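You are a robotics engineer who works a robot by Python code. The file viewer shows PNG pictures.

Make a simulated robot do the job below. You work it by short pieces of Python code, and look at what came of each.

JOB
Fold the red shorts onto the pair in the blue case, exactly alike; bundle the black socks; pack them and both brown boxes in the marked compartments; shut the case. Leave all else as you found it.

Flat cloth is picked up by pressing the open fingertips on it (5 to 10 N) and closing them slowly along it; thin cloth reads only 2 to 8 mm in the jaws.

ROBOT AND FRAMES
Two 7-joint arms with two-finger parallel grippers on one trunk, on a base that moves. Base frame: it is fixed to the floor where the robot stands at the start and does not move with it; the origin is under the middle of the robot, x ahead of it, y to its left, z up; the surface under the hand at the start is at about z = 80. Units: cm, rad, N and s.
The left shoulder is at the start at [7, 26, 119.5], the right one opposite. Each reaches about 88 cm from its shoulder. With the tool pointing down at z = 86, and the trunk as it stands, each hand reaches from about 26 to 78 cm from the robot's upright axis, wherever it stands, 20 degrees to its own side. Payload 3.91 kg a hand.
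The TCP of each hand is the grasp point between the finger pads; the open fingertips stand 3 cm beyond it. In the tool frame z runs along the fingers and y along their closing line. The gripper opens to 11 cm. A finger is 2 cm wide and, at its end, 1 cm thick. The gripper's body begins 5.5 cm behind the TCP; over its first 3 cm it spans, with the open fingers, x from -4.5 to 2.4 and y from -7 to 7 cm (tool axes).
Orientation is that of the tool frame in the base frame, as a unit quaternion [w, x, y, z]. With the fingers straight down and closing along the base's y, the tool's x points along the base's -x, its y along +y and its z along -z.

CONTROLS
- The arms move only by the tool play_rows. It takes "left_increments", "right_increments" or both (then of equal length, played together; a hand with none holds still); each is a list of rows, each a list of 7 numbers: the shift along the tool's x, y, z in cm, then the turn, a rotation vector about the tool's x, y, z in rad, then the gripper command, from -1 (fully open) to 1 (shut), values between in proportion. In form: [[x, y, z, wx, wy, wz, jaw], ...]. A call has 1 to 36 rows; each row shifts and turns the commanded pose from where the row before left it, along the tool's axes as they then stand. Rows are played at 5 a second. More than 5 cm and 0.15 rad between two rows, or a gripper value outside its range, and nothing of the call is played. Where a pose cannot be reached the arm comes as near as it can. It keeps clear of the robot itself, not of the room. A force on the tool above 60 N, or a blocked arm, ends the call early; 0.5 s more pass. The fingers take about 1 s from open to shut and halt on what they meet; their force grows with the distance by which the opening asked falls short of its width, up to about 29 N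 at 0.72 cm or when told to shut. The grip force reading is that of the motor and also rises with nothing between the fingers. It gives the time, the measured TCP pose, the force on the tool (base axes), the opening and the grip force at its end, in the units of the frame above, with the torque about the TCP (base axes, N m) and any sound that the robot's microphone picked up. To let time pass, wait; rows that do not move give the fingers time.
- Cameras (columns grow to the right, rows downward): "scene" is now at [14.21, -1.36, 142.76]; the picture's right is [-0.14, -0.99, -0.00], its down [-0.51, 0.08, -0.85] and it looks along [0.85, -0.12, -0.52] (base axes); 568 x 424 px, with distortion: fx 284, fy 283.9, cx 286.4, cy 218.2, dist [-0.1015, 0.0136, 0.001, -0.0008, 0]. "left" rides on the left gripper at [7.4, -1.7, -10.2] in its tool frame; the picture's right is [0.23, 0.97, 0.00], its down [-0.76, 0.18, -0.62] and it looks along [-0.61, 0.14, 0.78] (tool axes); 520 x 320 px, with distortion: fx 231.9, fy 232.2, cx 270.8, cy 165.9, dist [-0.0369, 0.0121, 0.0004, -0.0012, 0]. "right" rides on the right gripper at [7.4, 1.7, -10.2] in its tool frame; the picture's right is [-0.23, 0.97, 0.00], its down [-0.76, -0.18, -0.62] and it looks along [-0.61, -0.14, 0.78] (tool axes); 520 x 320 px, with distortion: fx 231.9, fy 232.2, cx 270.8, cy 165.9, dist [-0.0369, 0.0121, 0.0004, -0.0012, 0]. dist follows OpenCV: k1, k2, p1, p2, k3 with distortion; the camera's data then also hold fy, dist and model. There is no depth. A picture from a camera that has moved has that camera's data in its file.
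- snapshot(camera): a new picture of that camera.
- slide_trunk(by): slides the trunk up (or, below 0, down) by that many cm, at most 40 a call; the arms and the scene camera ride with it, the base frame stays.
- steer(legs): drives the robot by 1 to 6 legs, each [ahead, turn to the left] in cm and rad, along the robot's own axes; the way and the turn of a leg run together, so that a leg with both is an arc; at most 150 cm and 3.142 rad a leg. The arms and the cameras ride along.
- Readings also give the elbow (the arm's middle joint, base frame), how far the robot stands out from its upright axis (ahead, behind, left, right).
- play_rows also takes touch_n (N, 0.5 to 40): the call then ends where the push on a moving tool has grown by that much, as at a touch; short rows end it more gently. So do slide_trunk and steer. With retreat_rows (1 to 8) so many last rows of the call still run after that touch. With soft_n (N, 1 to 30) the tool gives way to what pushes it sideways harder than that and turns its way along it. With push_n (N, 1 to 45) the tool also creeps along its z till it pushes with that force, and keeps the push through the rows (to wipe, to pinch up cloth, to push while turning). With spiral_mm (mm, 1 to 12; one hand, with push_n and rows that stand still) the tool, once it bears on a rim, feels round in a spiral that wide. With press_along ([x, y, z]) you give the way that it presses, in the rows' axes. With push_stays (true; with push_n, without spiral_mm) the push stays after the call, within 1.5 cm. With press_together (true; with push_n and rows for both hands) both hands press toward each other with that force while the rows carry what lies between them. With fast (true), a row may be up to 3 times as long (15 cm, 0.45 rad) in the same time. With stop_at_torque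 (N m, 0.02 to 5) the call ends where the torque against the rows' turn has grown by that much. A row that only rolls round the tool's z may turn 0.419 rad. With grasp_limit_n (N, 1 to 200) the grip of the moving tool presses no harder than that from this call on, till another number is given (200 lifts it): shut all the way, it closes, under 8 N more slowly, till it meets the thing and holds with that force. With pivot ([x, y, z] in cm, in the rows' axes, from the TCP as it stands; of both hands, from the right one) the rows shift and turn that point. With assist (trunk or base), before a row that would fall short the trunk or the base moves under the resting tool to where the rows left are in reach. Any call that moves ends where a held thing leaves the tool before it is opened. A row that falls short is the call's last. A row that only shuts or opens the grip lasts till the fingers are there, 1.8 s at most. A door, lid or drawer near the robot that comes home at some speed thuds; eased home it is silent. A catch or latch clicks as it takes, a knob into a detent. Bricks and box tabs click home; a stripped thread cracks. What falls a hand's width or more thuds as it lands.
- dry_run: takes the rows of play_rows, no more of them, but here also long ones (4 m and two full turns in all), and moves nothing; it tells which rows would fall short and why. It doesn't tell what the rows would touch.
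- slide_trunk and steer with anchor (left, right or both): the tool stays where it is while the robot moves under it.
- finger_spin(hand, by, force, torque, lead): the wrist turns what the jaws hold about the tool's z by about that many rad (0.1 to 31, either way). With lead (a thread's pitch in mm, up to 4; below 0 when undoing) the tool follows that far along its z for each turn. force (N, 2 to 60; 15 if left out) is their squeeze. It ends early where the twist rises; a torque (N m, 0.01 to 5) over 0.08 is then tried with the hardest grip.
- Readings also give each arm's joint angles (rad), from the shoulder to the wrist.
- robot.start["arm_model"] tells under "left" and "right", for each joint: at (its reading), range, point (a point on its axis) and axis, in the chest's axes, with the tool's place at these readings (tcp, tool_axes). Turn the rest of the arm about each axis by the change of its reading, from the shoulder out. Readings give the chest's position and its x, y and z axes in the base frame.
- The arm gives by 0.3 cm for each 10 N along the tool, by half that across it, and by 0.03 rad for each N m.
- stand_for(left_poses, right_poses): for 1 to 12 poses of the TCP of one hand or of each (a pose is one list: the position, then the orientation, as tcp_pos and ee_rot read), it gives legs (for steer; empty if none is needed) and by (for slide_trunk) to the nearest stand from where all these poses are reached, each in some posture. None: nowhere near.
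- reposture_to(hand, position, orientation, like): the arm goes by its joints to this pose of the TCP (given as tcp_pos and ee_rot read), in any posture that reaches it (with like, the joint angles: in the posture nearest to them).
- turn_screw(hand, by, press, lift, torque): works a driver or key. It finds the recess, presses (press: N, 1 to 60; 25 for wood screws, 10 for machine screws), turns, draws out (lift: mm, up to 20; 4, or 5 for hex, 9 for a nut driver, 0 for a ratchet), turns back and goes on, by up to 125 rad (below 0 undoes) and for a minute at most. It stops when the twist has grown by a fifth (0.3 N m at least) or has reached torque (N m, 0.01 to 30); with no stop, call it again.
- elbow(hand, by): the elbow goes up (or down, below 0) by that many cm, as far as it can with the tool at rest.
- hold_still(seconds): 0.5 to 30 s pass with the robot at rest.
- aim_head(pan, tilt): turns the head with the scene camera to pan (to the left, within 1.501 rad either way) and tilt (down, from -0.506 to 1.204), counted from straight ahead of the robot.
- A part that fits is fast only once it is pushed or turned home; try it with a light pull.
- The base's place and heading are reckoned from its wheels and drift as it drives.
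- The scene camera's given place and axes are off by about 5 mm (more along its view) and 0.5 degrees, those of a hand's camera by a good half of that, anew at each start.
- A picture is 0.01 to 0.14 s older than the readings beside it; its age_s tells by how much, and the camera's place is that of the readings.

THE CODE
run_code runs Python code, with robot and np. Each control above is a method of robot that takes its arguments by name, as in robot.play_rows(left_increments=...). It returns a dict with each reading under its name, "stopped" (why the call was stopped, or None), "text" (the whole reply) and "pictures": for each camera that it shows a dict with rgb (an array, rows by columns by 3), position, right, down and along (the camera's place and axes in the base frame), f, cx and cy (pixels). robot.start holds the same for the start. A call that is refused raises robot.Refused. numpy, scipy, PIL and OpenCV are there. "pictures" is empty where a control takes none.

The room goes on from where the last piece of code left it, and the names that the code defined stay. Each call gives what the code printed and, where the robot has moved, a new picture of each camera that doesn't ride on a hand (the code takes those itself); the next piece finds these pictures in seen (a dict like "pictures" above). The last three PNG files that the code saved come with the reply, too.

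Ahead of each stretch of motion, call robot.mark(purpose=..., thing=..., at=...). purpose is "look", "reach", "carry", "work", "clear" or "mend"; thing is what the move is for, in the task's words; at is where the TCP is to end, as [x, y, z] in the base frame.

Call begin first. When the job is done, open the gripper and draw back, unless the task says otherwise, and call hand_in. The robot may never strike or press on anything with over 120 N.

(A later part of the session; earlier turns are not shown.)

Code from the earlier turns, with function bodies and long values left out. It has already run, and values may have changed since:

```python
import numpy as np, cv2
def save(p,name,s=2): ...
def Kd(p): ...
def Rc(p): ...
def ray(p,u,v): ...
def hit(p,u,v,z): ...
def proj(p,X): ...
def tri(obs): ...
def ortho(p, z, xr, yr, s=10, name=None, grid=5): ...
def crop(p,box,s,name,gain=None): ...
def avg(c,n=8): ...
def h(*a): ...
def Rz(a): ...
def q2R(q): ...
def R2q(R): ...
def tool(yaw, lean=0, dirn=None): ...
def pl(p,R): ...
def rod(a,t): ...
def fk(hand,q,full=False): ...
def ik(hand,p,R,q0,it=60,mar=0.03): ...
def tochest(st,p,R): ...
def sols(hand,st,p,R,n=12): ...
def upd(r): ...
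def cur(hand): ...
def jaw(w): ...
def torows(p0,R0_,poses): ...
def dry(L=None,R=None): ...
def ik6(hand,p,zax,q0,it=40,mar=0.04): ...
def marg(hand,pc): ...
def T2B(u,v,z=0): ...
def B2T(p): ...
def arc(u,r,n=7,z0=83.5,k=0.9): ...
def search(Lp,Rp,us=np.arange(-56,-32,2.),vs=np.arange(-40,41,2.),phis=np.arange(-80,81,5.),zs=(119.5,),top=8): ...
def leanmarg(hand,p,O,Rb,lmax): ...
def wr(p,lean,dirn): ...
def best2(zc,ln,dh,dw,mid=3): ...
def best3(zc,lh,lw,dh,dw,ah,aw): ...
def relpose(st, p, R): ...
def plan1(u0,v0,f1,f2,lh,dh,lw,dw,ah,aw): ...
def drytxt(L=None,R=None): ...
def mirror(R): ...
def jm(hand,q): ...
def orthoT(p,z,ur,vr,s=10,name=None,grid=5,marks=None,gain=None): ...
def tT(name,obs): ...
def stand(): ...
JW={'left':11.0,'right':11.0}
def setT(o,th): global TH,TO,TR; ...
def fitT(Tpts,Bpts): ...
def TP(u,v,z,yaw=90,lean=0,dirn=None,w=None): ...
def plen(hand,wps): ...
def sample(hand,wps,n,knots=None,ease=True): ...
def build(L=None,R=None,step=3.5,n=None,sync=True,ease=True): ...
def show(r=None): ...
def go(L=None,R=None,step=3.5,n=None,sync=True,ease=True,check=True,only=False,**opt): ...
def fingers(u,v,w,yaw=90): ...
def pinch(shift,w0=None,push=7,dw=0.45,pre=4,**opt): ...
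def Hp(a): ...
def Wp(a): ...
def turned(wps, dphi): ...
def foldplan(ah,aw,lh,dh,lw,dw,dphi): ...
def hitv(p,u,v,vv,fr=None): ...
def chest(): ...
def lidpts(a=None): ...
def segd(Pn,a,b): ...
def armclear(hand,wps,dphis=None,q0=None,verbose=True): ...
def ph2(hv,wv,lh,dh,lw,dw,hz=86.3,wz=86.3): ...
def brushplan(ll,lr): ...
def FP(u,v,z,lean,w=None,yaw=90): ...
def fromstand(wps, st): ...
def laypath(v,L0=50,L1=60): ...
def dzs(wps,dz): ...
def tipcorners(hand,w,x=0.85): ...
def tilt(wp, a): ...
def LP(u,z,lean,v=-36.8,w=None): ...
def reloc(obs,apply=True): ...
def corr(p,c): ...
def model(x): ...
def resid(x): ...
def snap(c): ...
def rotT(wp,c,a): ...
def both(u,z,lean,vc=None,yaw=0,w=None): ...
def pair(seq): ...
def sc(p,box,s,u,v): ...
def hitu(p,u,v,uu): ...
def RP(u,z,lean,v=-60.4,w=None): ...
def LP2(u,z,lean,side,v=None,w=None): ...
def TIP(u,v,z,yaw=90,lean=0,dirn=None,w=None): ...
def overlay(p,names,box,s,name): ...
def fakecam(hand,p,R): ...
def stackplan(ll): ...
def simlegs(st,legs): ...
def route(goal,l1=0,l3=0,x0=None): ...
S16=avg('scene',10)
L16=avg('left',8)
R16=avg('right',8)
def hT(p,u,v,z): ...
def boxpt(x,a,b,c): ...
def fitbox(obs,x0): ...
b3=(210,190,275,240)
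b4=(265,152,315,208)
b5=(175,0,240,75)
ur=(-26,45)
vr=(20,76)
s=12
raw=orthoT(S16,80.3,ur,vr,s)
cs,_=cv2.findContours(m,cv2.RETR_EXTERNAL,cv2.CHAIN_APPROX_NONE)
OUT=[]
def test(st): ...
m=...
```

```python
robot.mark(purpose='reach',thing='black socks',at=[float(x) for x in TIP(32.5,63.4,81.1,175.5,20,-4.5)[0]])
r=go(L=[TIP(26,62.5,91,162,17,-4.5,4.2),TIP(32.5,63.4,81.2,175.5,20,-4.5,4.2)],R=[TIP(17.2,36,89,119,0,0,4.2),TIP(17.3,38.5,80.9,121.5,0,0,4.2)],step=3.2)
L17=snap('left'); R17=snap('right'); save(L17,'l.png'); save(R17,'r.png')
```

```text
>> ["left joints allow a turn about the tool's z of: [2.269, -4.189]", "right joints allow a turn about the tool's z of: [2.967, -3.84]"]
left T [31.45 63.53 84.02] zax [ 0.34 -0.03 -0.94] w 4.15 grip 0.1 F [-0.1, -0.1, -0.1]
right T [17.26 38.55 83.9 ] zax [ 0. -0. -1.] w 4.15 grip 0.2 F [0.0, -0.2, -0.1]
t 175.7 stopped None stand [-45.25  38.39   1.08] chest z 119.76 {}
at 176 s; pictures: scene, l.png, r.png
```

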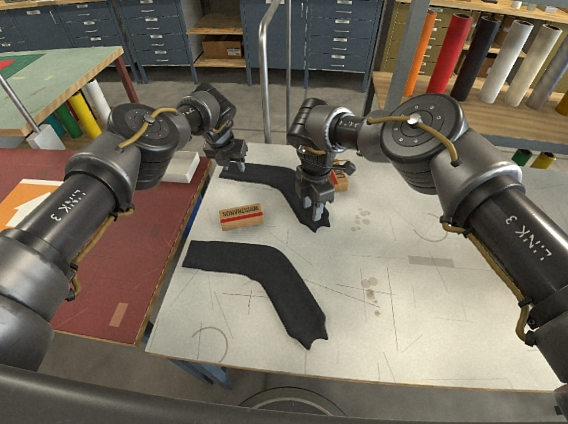

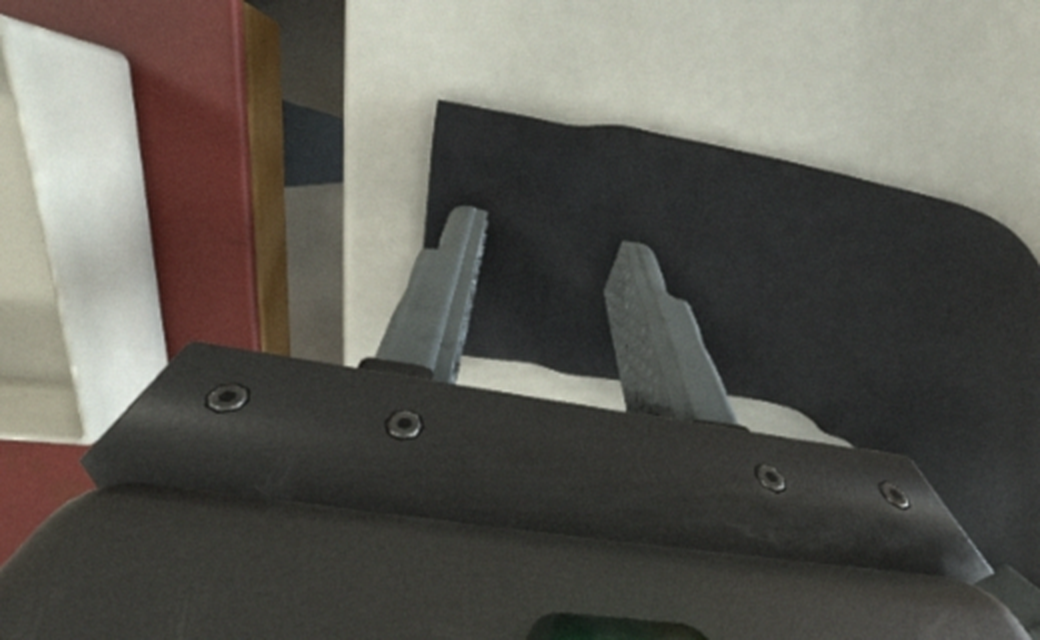

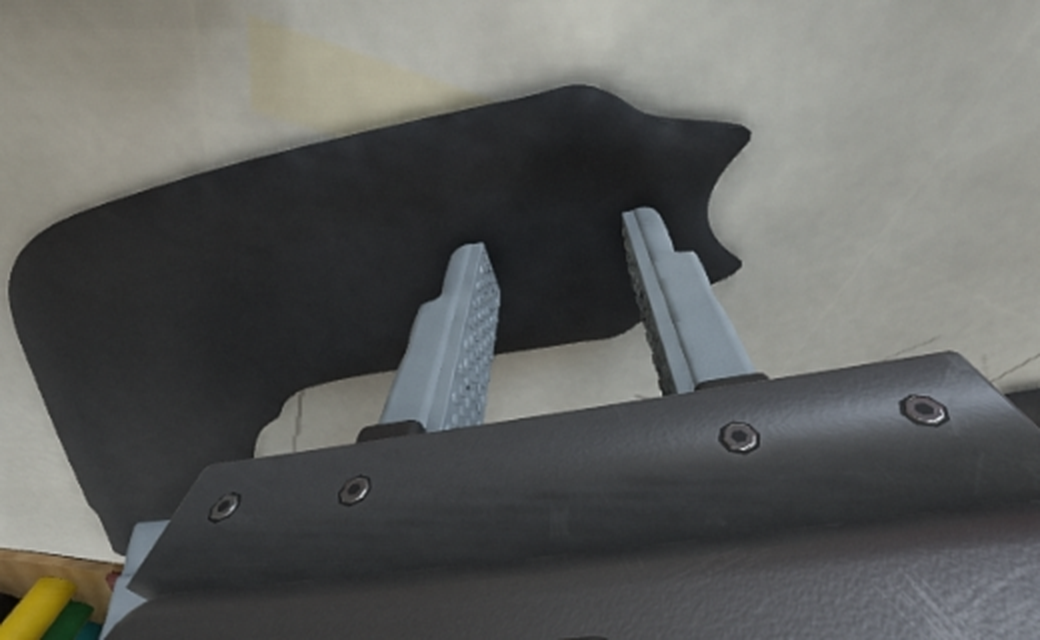

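```python
print(hT(L17,440,100,80.35),hT(L17,424,247,80.35),'| R tips',hT(R17,750,133,80.35),hT(R17,742,263,80.35),hT(R17,708,205,80.35))
robot.mark(purpose='reach',thing='black socks',at=[float(x) for x in TIP(32.3,61.6,80.6,175.5,20,-4.5)[0]])
r=pinch({'left':1.8,'right':-1.8},push=7,pre=4)
L18=snap('left'); R18=snap('right'); save(L18,'l.png'); save(R18,'r.png')
```

```text
[36.74 67.35 80.35] [32.17 67.58 80.35] | R tips [13.32 33.54 80.35] [11.22 37.15 80.35] [13.33 35.76 80.35]
[]
left T [31.7  61.73 83.42] zax [ 0.34 -0.02 -0.94] w 0.35 grip 11.0 F [-0.3, 1.5, 6.9]
right T [18.73 39.49 83.27] zax [ 0. -0. -1.] w 0.33 grip 29.0 F [-1.0, -1.1, 6.8]
t 179.2 stopped None stand [-45.26  38.4    1.08] chest z 119.75 {}
at 179 s; pictures: scene, l.png, r.png
```

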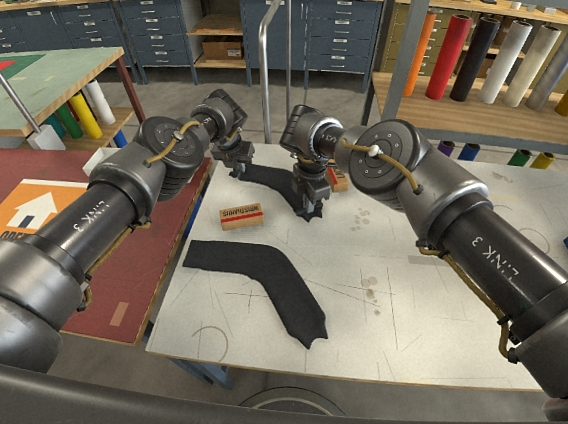

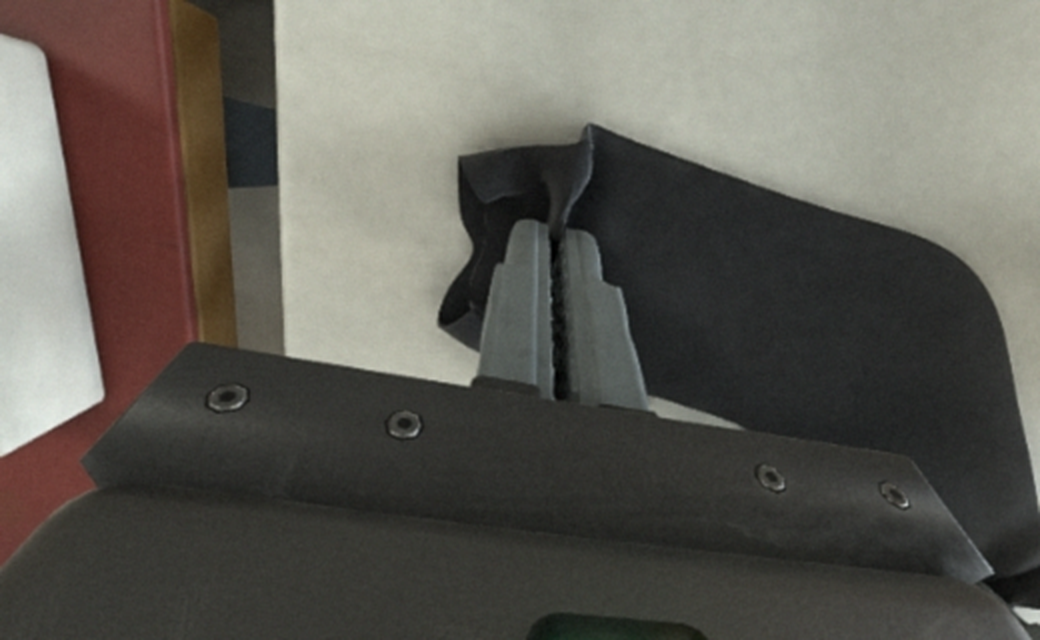

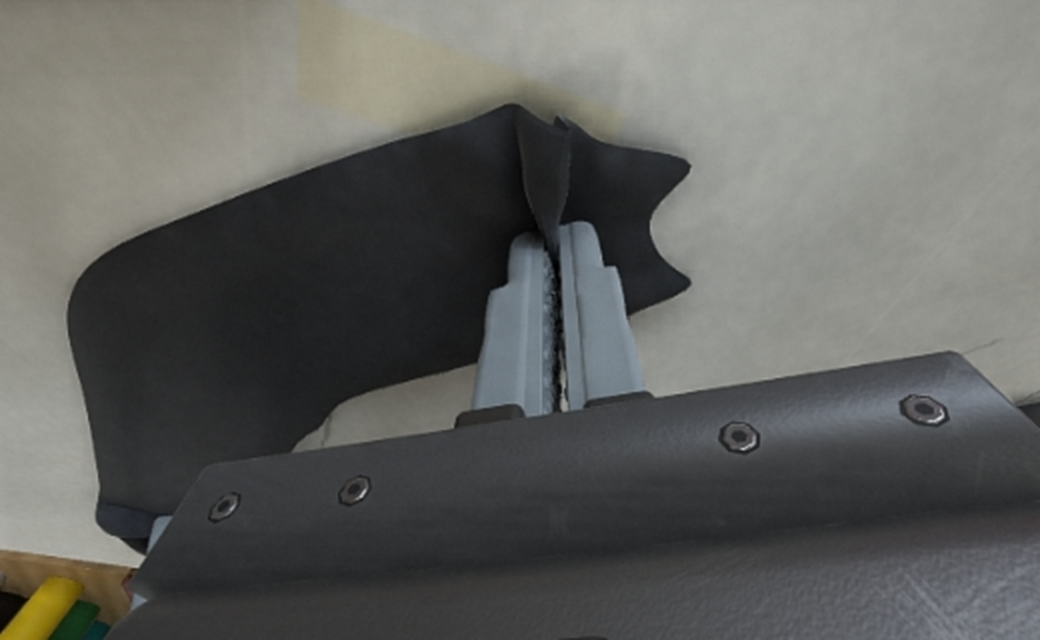

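```python
robot.mark(purpose='carry',thing='black socks',at=[float(x) for x in TIP(1.8,62.7,81,180,20,0)[0]])
r=go(L=[TIP(32.0,61.6,84,175.5,20,-4.5,0),TIP(28,61.4,92,176,20,-4,0),TIP(17,61,94.5,178,20,-2,0),TIP(9,60.6,94,180,20,0,0)],
     R=[TIP(18.3,39.6,84,121.5,0,0,0),TIP(14.4,39.4,92,122,0,0,0),TIP(4.2,38.5,94.5,124,0,0,0),TIP(-3.1,37.6,94,125.5,0,0,0)],step=2.6)
L19=snap('left'); R19=snap('right'); S19=avg('scene',3); save(L19,'l.png'); save(R19,'r.png'); crop(S19,(140,130,400,370),4,'s.png')
```

```text
>> ["left joints allow a turn about the tool's z of: [2.967, -3.142]", "right joints allow a turn about the tool's z of: [1.745, -4.363]"]
left T [ 8.   60.7  96.38] zax [ 0.34 -0.   -0.94] w 0.35 grip 10.6 F [0.3, -0.1, 0.1]
right T [-2.93 37.63 96.74] zax [-0.  0. -1.] w 0.33 grip 28.7 F [-0.2, -0.1, -0.4]
t 182.4 stopped None stand [-45.26  38.4    1.08] chest z 119.7 {}
at 183 s; pictures: scene, l.png, r.png, s.png
```

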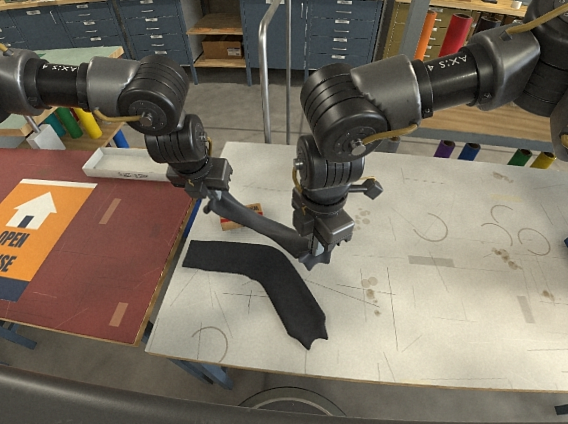

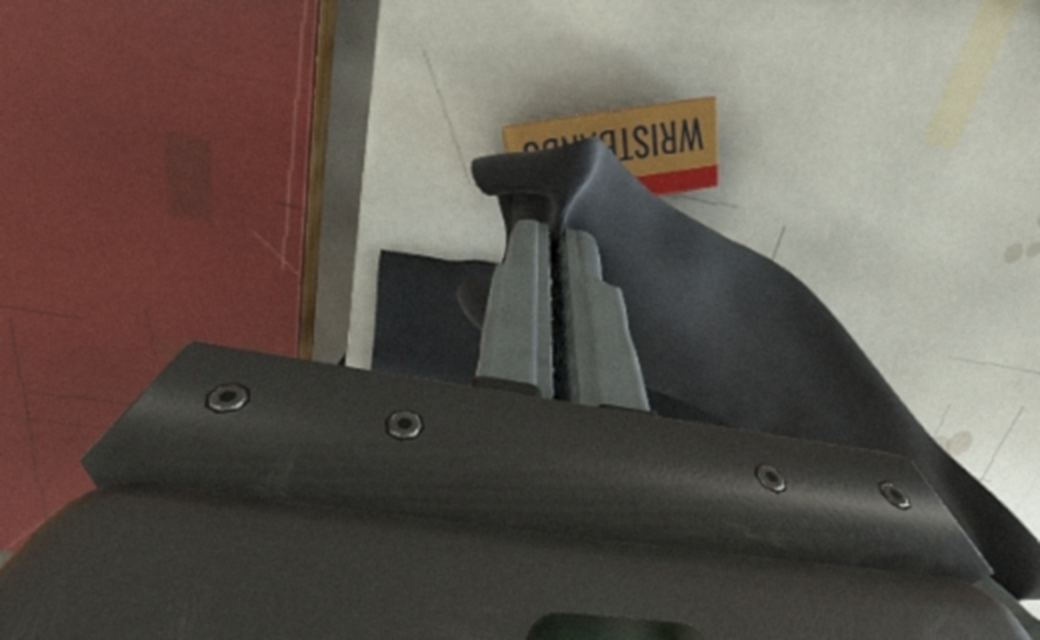

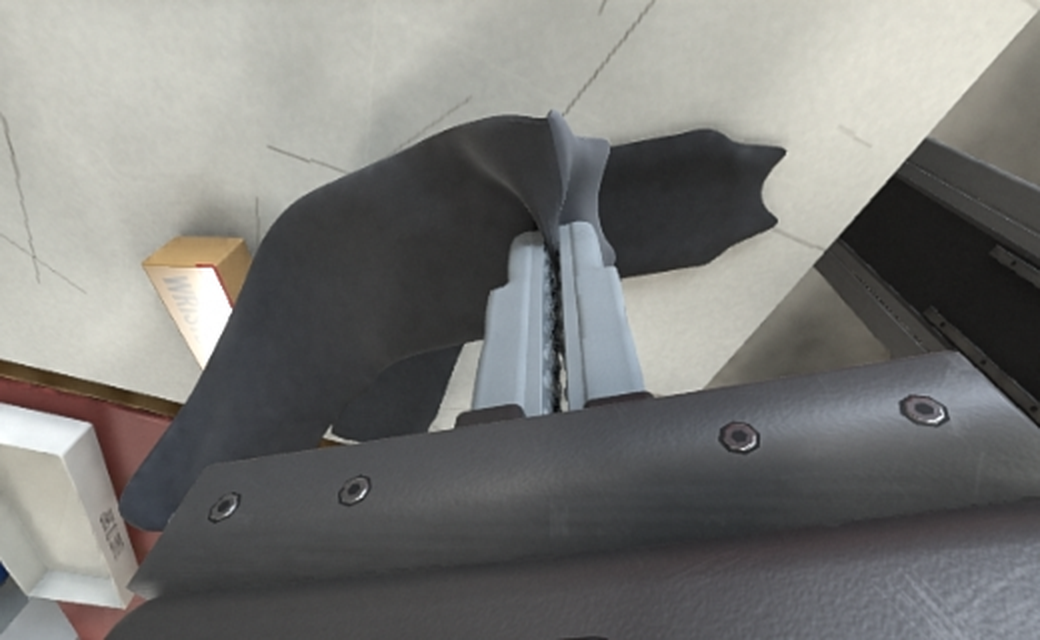

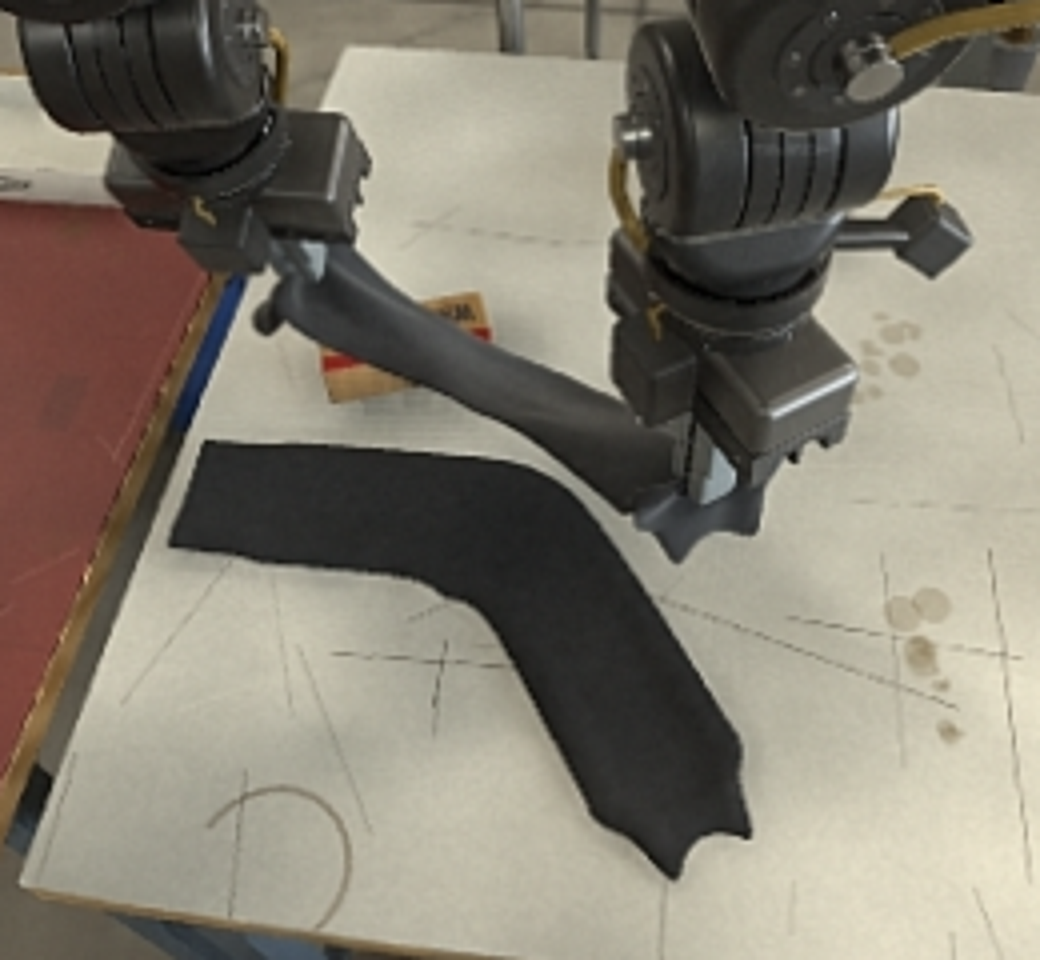

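```python
bx=(140,130,400,370)
tT('heel',h((L19,785,272),(R19,290,207)))
tT('toe tip R',h((R19,609,142))+[sc(S19,bx,4,757,535)])
tT('toe tip L',h((R19,612,262))+[sc(S19,bx,4,680,562)])
tT('cuff near corner',h((L19,462,300))+[sc(S19,bx,4,262,332)])
for z in (84,86,88,90,92): print(z,hT(L19,785,272,z),hT(R19,290,207,z),hT(L19,472,165,z))
```

```text
heel [ 9.11 45.57 83.29] [2.59, 3.06]
toe tip R [-3.75 34.68 90.21] [0.29, 0.1]
toe tip L [-5.87 38.5  90.69] [1.37, 0.55]
cuff near corner [ 6.25 63.15 90.41] [1.69, 0.6]
84 [ 9.43 45.93 84.  ] [ 8.56 45.19 84.  ] [11.32 64.11 84.  ]
86 [ 9.59 47.29 86.  ] [ 7.81 43.95 86.  ] [11.33 63.99 86.  ]
88 [ 9.74 48.64 88.  ] [ 7.05 42.7  88.  ] [11.33 63.86 88.  ]
90 [ 9.9  49.99 90.  ] [ 6.3  41.45 90.  ] [11.33 63.74 90.  ]
92 [10.06 51.34 92.  ] [ 5.55 40.2  92.  ] [11.34 63.61 92.  ]
at 183 s; pictures: none, as the robot has not moved
```

```python
r=go(L=[TIP(5.3,62.2,89.3,180,20,0,0),TIP(2.8,63.5,84.7,180,18,0,0),TIP(1.6,62.7,81.4,180,14,0,0)],
     R=[TIP(-6.9,38.7,89.3,125.5,0,0,0),TIP(-10.2,38.7,84.7,125.3,0,0,0),TIP(-10.3,39.6,81.1,125,0,0,0)],step=1.5)
L20=snap('left'); R20=snap('right'); S20=avg('scene',3); save(L20,'l.png'); save(R20,'r.png'); crop(S20,(140,150,400,390),4,'s.png')
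```

```text
>> ["left joints allow a turn about the tool's z of: [2.967, -3.142]", "right joints allow a turn about the tool's z of: [1.571, -4.538]"]
left T [ 0.86 62.64 84.25] zax [ 0.25  0.   -0.97] w 0.35 grip 10.3 F [0.1, -0.1, -0.1]
right T [-10.39  39.58  84.09] zax [-0.  0. -1.] w 0.33 grip 28.2 F [-0.1, 0.0, 0.0]
t 185.3 stopped None stand [-45.26  38.4    1.08] chest z 119.6 {}
at 185 s; pictures: scene, l.png, r.png, s.png
```

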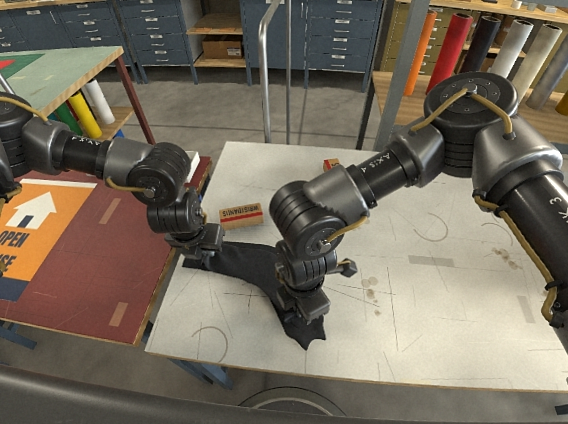

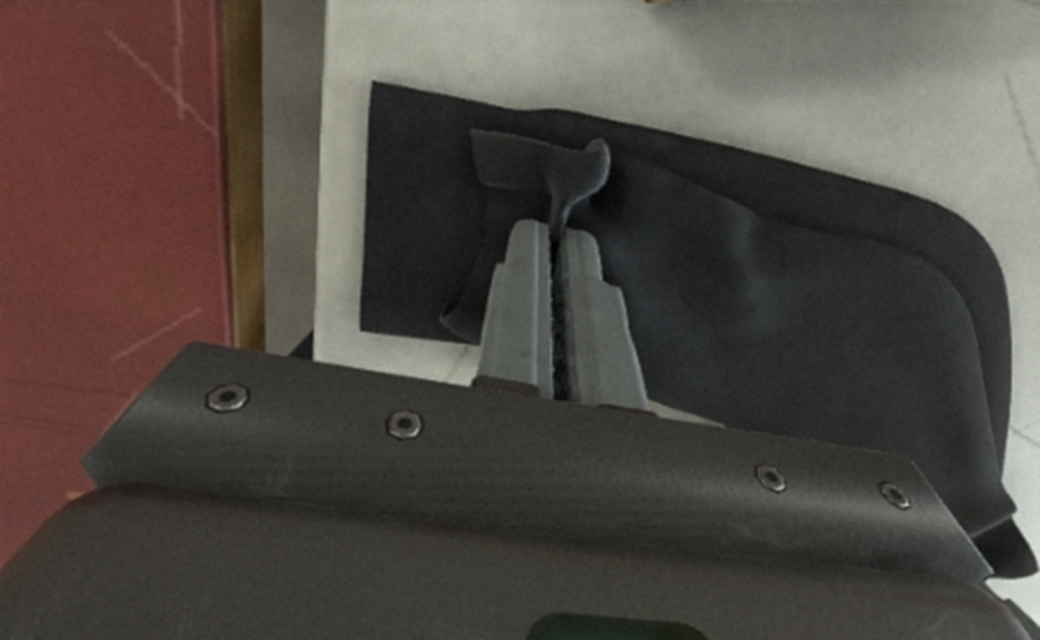

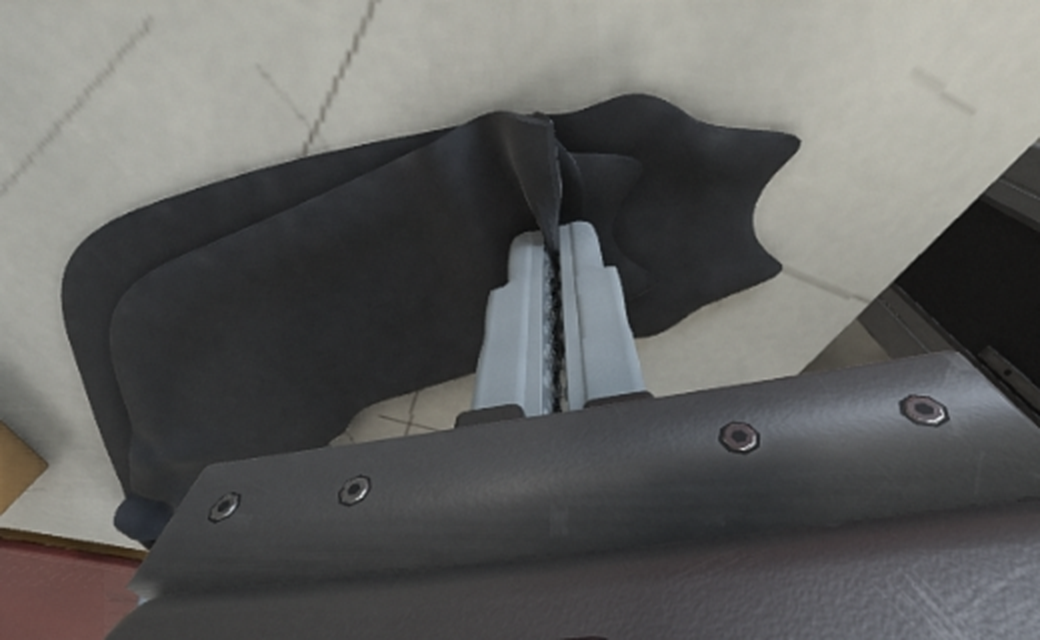

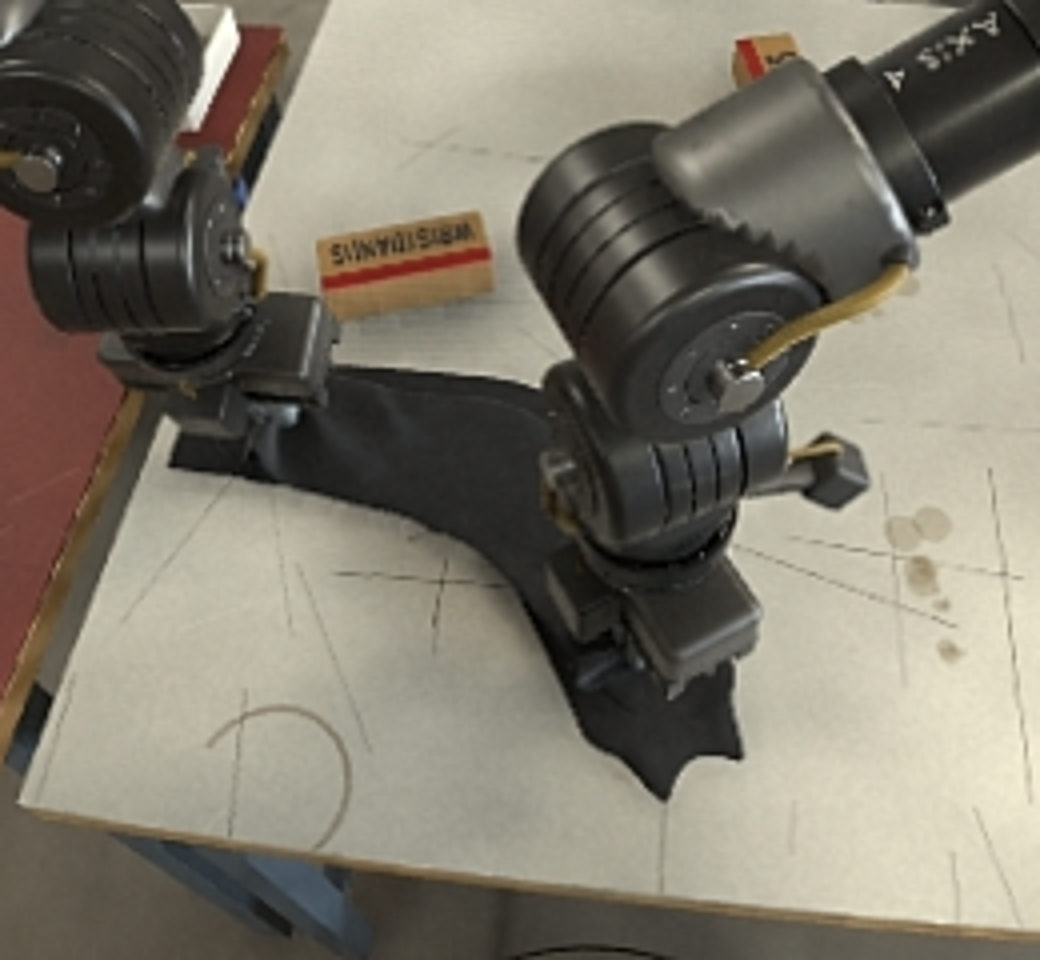

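```python
print('A cuff',hT(L20,373,81,80.35),hT(L20,360,330,80.35),'table edge',hT(L20,322,150,80.05),'| A tips',hT(R20,801,140,80.35),hT(R20,782,268,80.35),'notch',hT(R20,753,215,80.35))
def ends(inner,out,w,lean,yaw,z):
    # inner: (u,v) of the inner finger's face; out: heading toward the end; the outer finger is the lower one
    d=np.array([np.cos(np.radians(out)),np.sin(np.radians(out))]); c=np.array(inner)+d*w/2*np.cos(np.radians(lean))
    return TIP(c[0],c[1],z-w/2*np.sin(np.radians(lean)),yaw,lean,out+180,w)
robot.mark(purpose='reach',thing='black socks',at=[float(x) for x in ends((1.3,63.2),90,5.6,4,180,81.1)[0]])
r=go(L=[TIP(1.5,63.3,81.1,180,8,-8,1.8),TIP(1.4,64.4,81.0,180,4,-35,3.9),ends((1.3,63.2),90,5.6,4,180,81.25)],
     R=[ends((-10.2,39.7),214.6,1.8,0,125,80.95),ends((-10.3,39.6),214.6,4.0,1.5,125,80.95),ends((-11.0,39.1),214.6,6.0,4,125,81.25)],n=9,ease=False)
L21=snap('left'); R21=snap('right'); S21=avg('scene',3); save(L21,'l.png'); save(R21,'r.png'); crop(S21,(140,150,400,390),4,'s.png')
```

```text
A cuff [ 5.53 68.82 80.35] [-2.74 68.64 80.35] table edge [ 3.21 70.32 80.05] | A tips [-15.6   33.91  80.35] [-17.87  37.5   80.35] notch [-15.75  36.31  80.35]
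>> ["left joints allow a turn about the tool's z of: [2.618, -3.316]", "right joints allow a turn about the tool's z of: [1.222, -4.712]"]
left T [ 1.33 66.23 84.12] zax [-0.01 -0.07 -1.  ] w 5.58 grip 0.2 F [0.0, -0.2, -0.1]
right T [-13.59  37.29  84.06] zax [ 0.05  0.04 -1.  ] w 6.0 grip 0.4 F [0.2, 0.0, -0.3]
t 187.8 stopped None stand [-45.26  38.4    1.08] chest z 119.62 {}
at 188 s; pictures: scene, l.png, r.png, s.png
```

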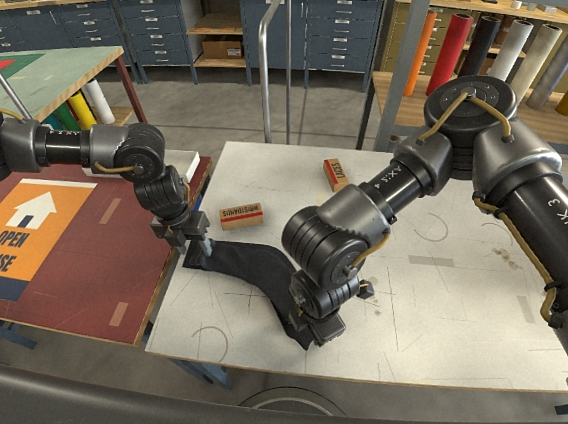

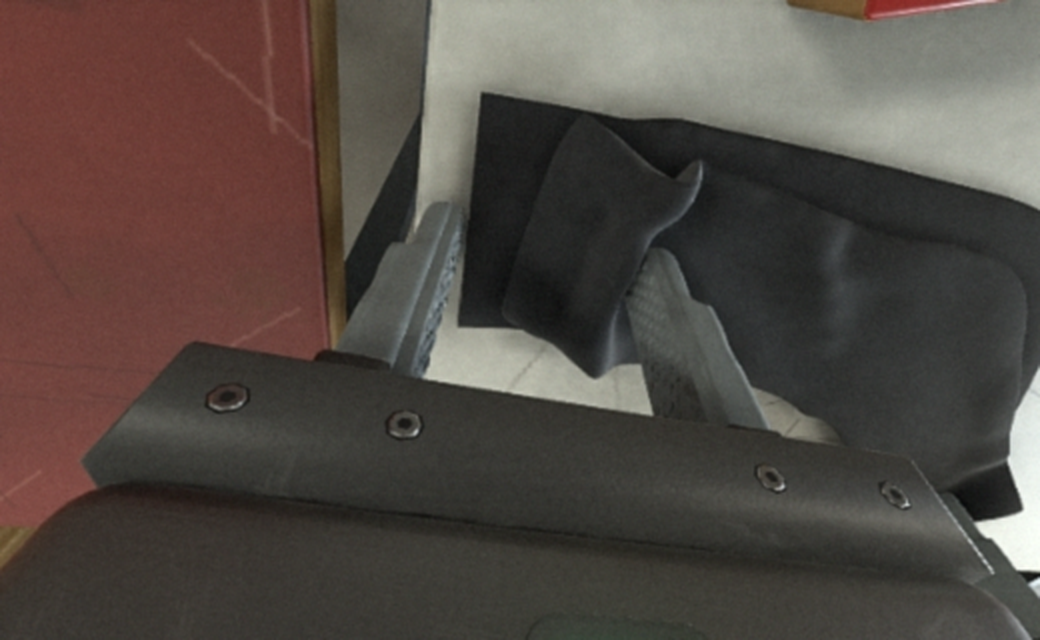

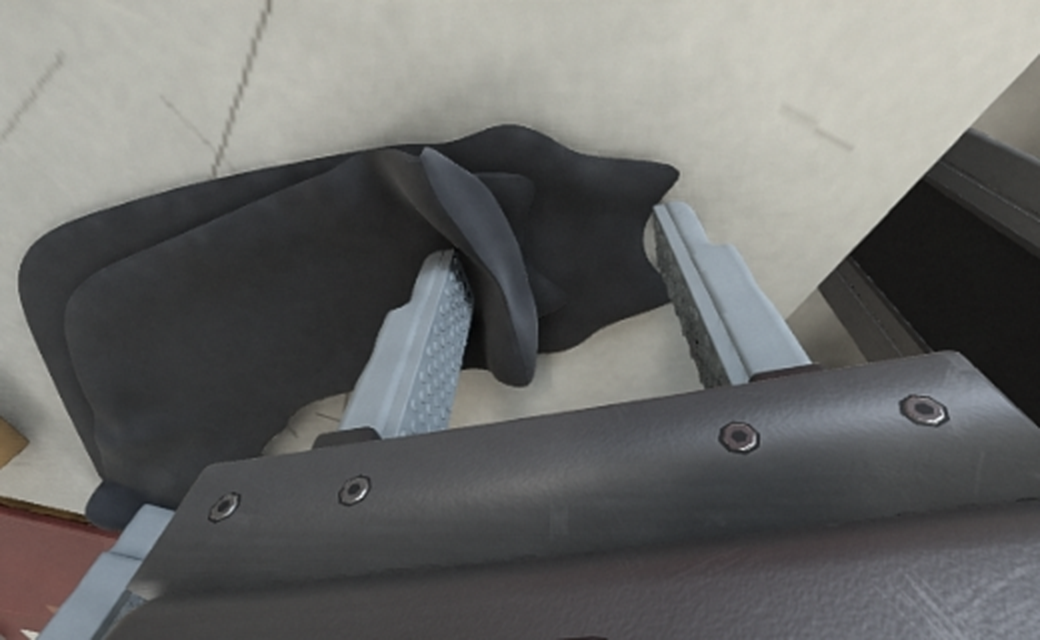

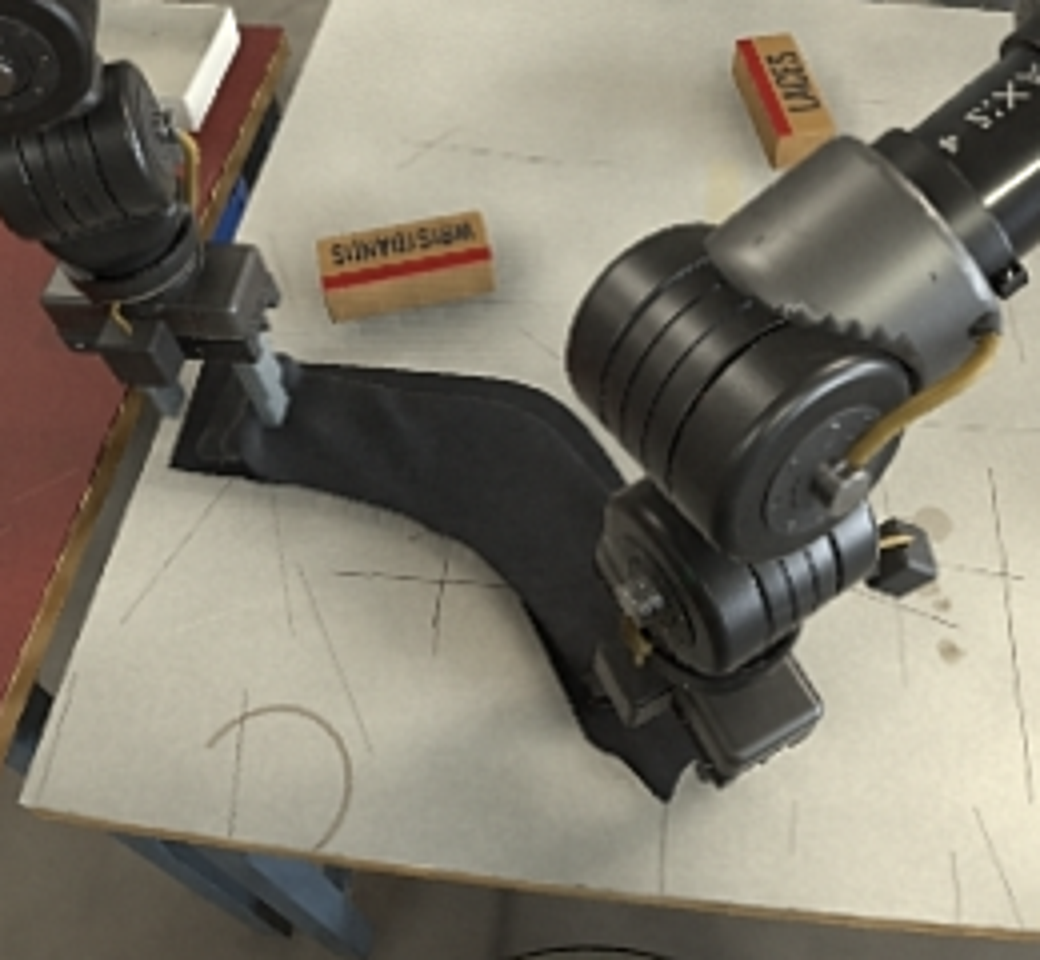

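```python
def scoop_rows(hand,inner,out,w0,l0,l1,yaw,z,pre=4,n=13,wend=0.9):
    ps=[]
    for i in range(pre):
        p,R_,w=ends(inner,out,w0,l0,yaw,z); ps.append((p,R_,jaw(w0)))
    for i in range(1,n+1):
        w=w0*(1-i/n); l=l0+(l1-l0)*(i/n)**2
        p,R_,_=ends(inner,out,max(w,wend),l,yaw,z); ps.append((p,R_,jaw(w)))
    ps+=[(p,R_,1.0)]*3
    return torows(*cur(hand),ps)
kl=scoop_rows('left',(1.3,63.35),90,5.9,4.5,11,180,81.1); kr=scoop_rows('right',(-11.0,39.1),214.6,6.5,4.5,11,125,81.1)
print(robot.dry_run(left_increments=kl,right_increments=kr)['text'])
robot.mark(purpose='reach',thing='black socks',at=[float(x) for x in ends((1.3,63.35),90,1,11,180,80.7)[0]])
r=upd(robot.play_rows(left_increments=kl,right_increments=kr,push_n=7)); JW['left']=0.;JW['right']=0.
show(r)
L22=snap('left'); R22=snap('right'); S22=avg('scene',3); save(L22,'l.png'); save(R22,'r.png'); crop(S22,(140,150,400,390),4,'s.png')
```

```text
every row is in reach
left T [ 1.3  64.25 83.21] zax [ 0.01 -0.19 -0.98] w 0.75 grip 13.9 F [0.3, 0.8, 7.2]
right T [-11.85  38.56  83.32] zax [ 0.16  0.11 -0.98] w 0.68 grip 28.8 F [-0.4, 0.7, 4.9]
t 191.9 stopped None stand [-45.25  38.39   1.08] chest z 119.62 {}
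at 194 s; pictures: scene, l.png, r.png, s.png
```

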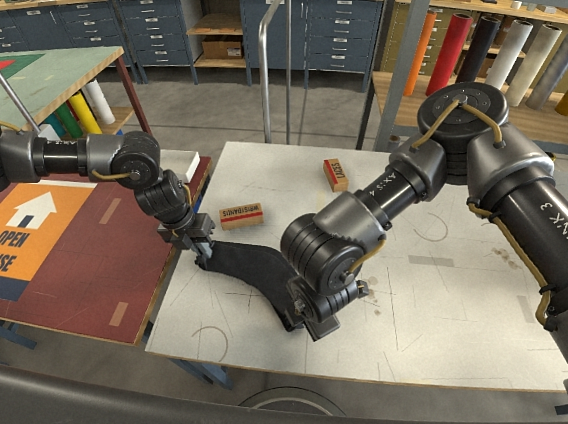

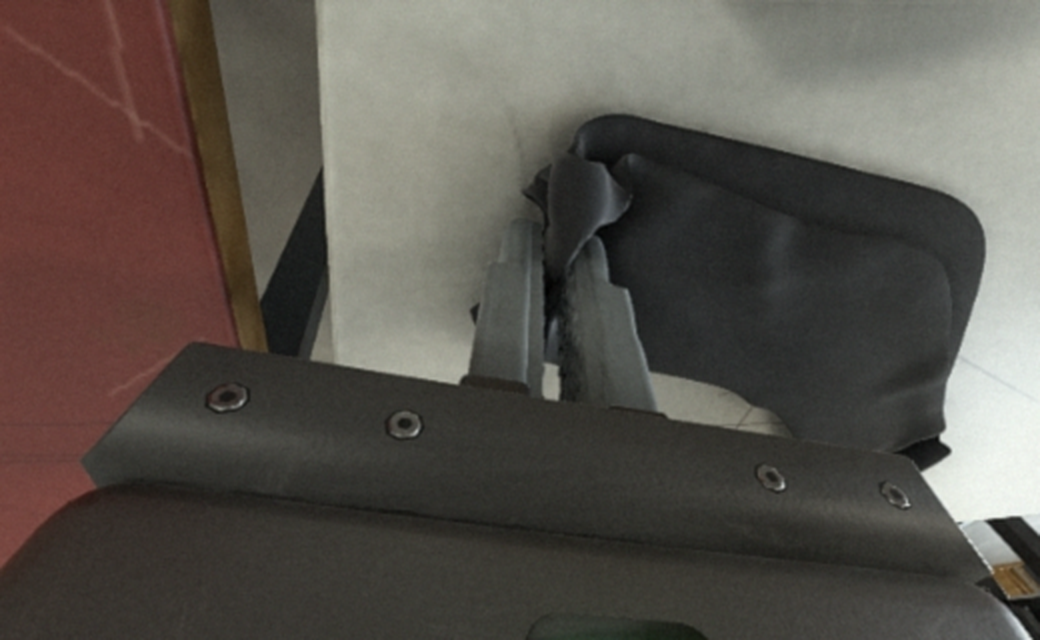

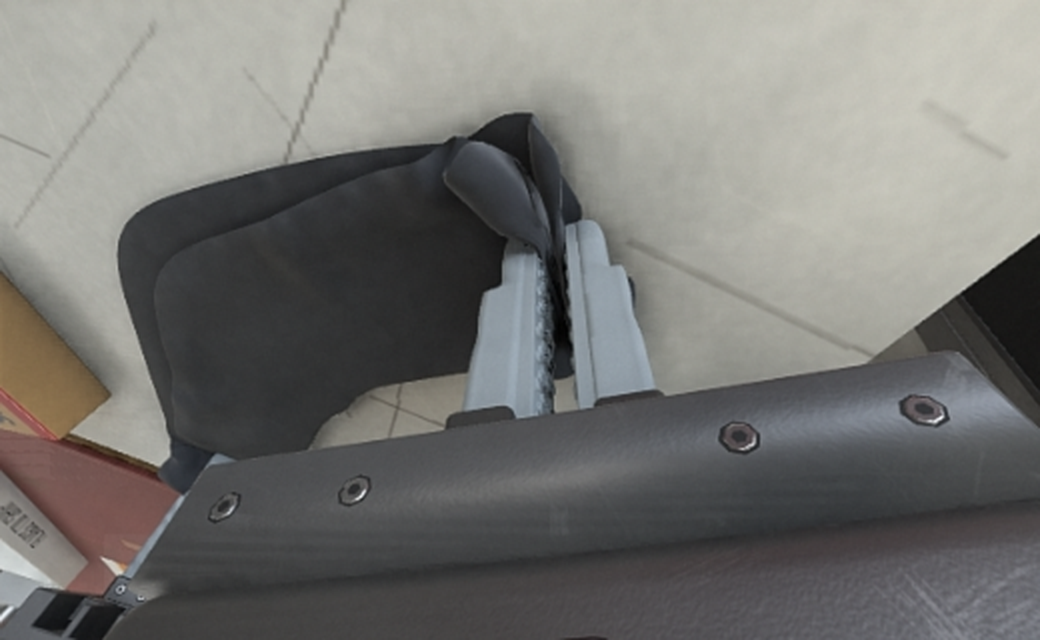

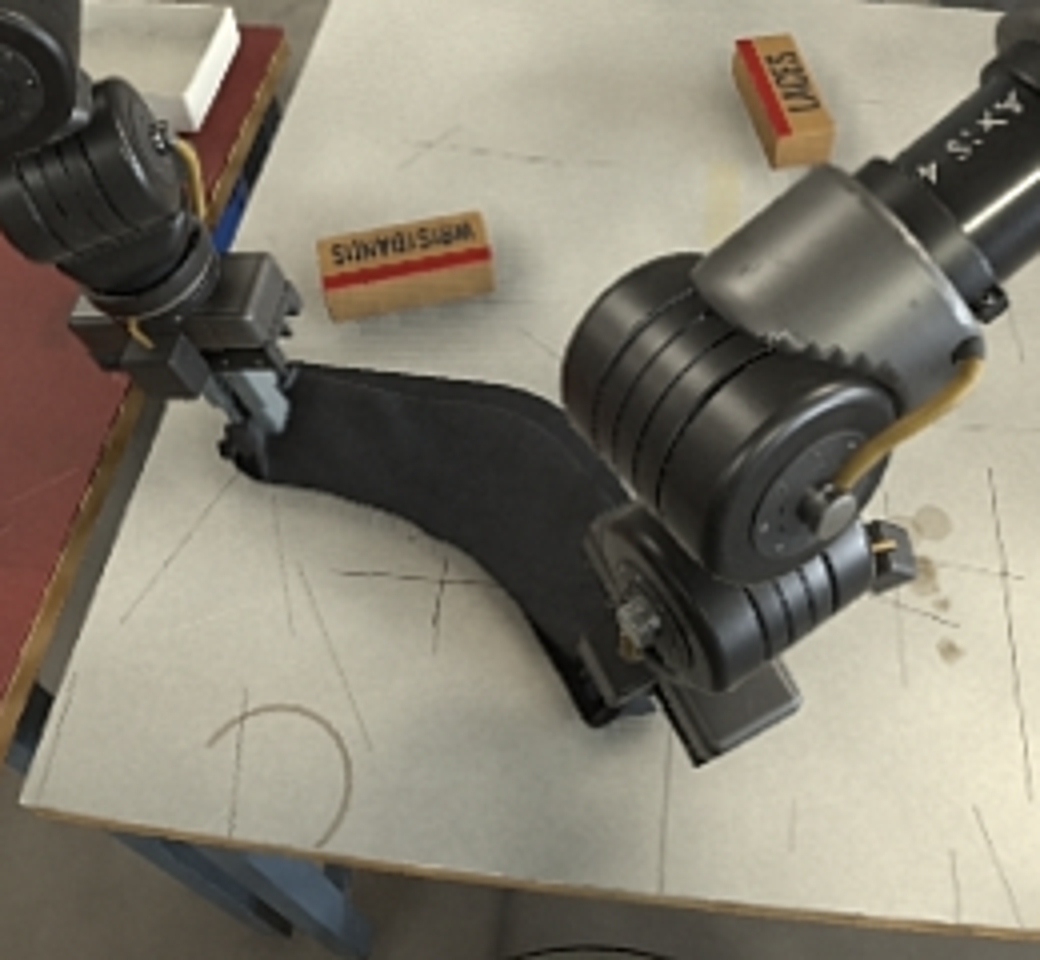

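```python
Rw=[TIP(-10.7,39.4,83,126,12,35,0),TIP(-8,41.2,86.3,131,10,40,0),TIP(-4.2,44.4,87.8,139,6,48,0),TIP(-1.5,48.4,86,146,3,56,0),TIP(-0.2,51,82.4,150,0,60,0)]
Lw=[TIP(1.3,63.7,80.6,180,15,-90,0),TIP(1.3,63.7,80.8,180,20,-90,0),TIP(1.3,63.7,81.0,180,26,-90,0),TIP(1.3,63.7,81.1,180,30,-90,0),TIP(1.3,63.7,81.2,180,32,-90,0)]
go(L=Lw,R=Rw,step=1.6,only=True)
robot.mark(purpose='work',thing='black socks',at=[float(x) for x in Rw[-1][0]])
r=go(L=Lw,R=Rw,step=1.6)
L23=snap('left'); R23=snap('right'); S23=avg('scene',3); save(L23,'l.png'); save(R23,'r.png'); crop(S23,(140,150,400,390),4,'s.png')
```

```text
15 rows: every row is in reach
>> ["left joints allow a turn about the tool's z of: [2.443, -3.84]", "right joints allow a turn about the tool's z of: [2.443, -3.665]"]
left T [ 1.29 65.35 83.44] zax [-0.   -0.53 -0.85] w 0.7 grip 12.8 F [0.1, -0.2, -0.2]
right T [-0.19 51.02 85.09] zax [-0. -0. -1.] w 0.68 grip 28.7 F [-0.3, -0.3, -0.4]
t 199.6 stopped None stand [-45.26  38.4    1.08] chest z 119.68 {}
at 201 s; pictures: scene, l.png, r.png, s.png
```

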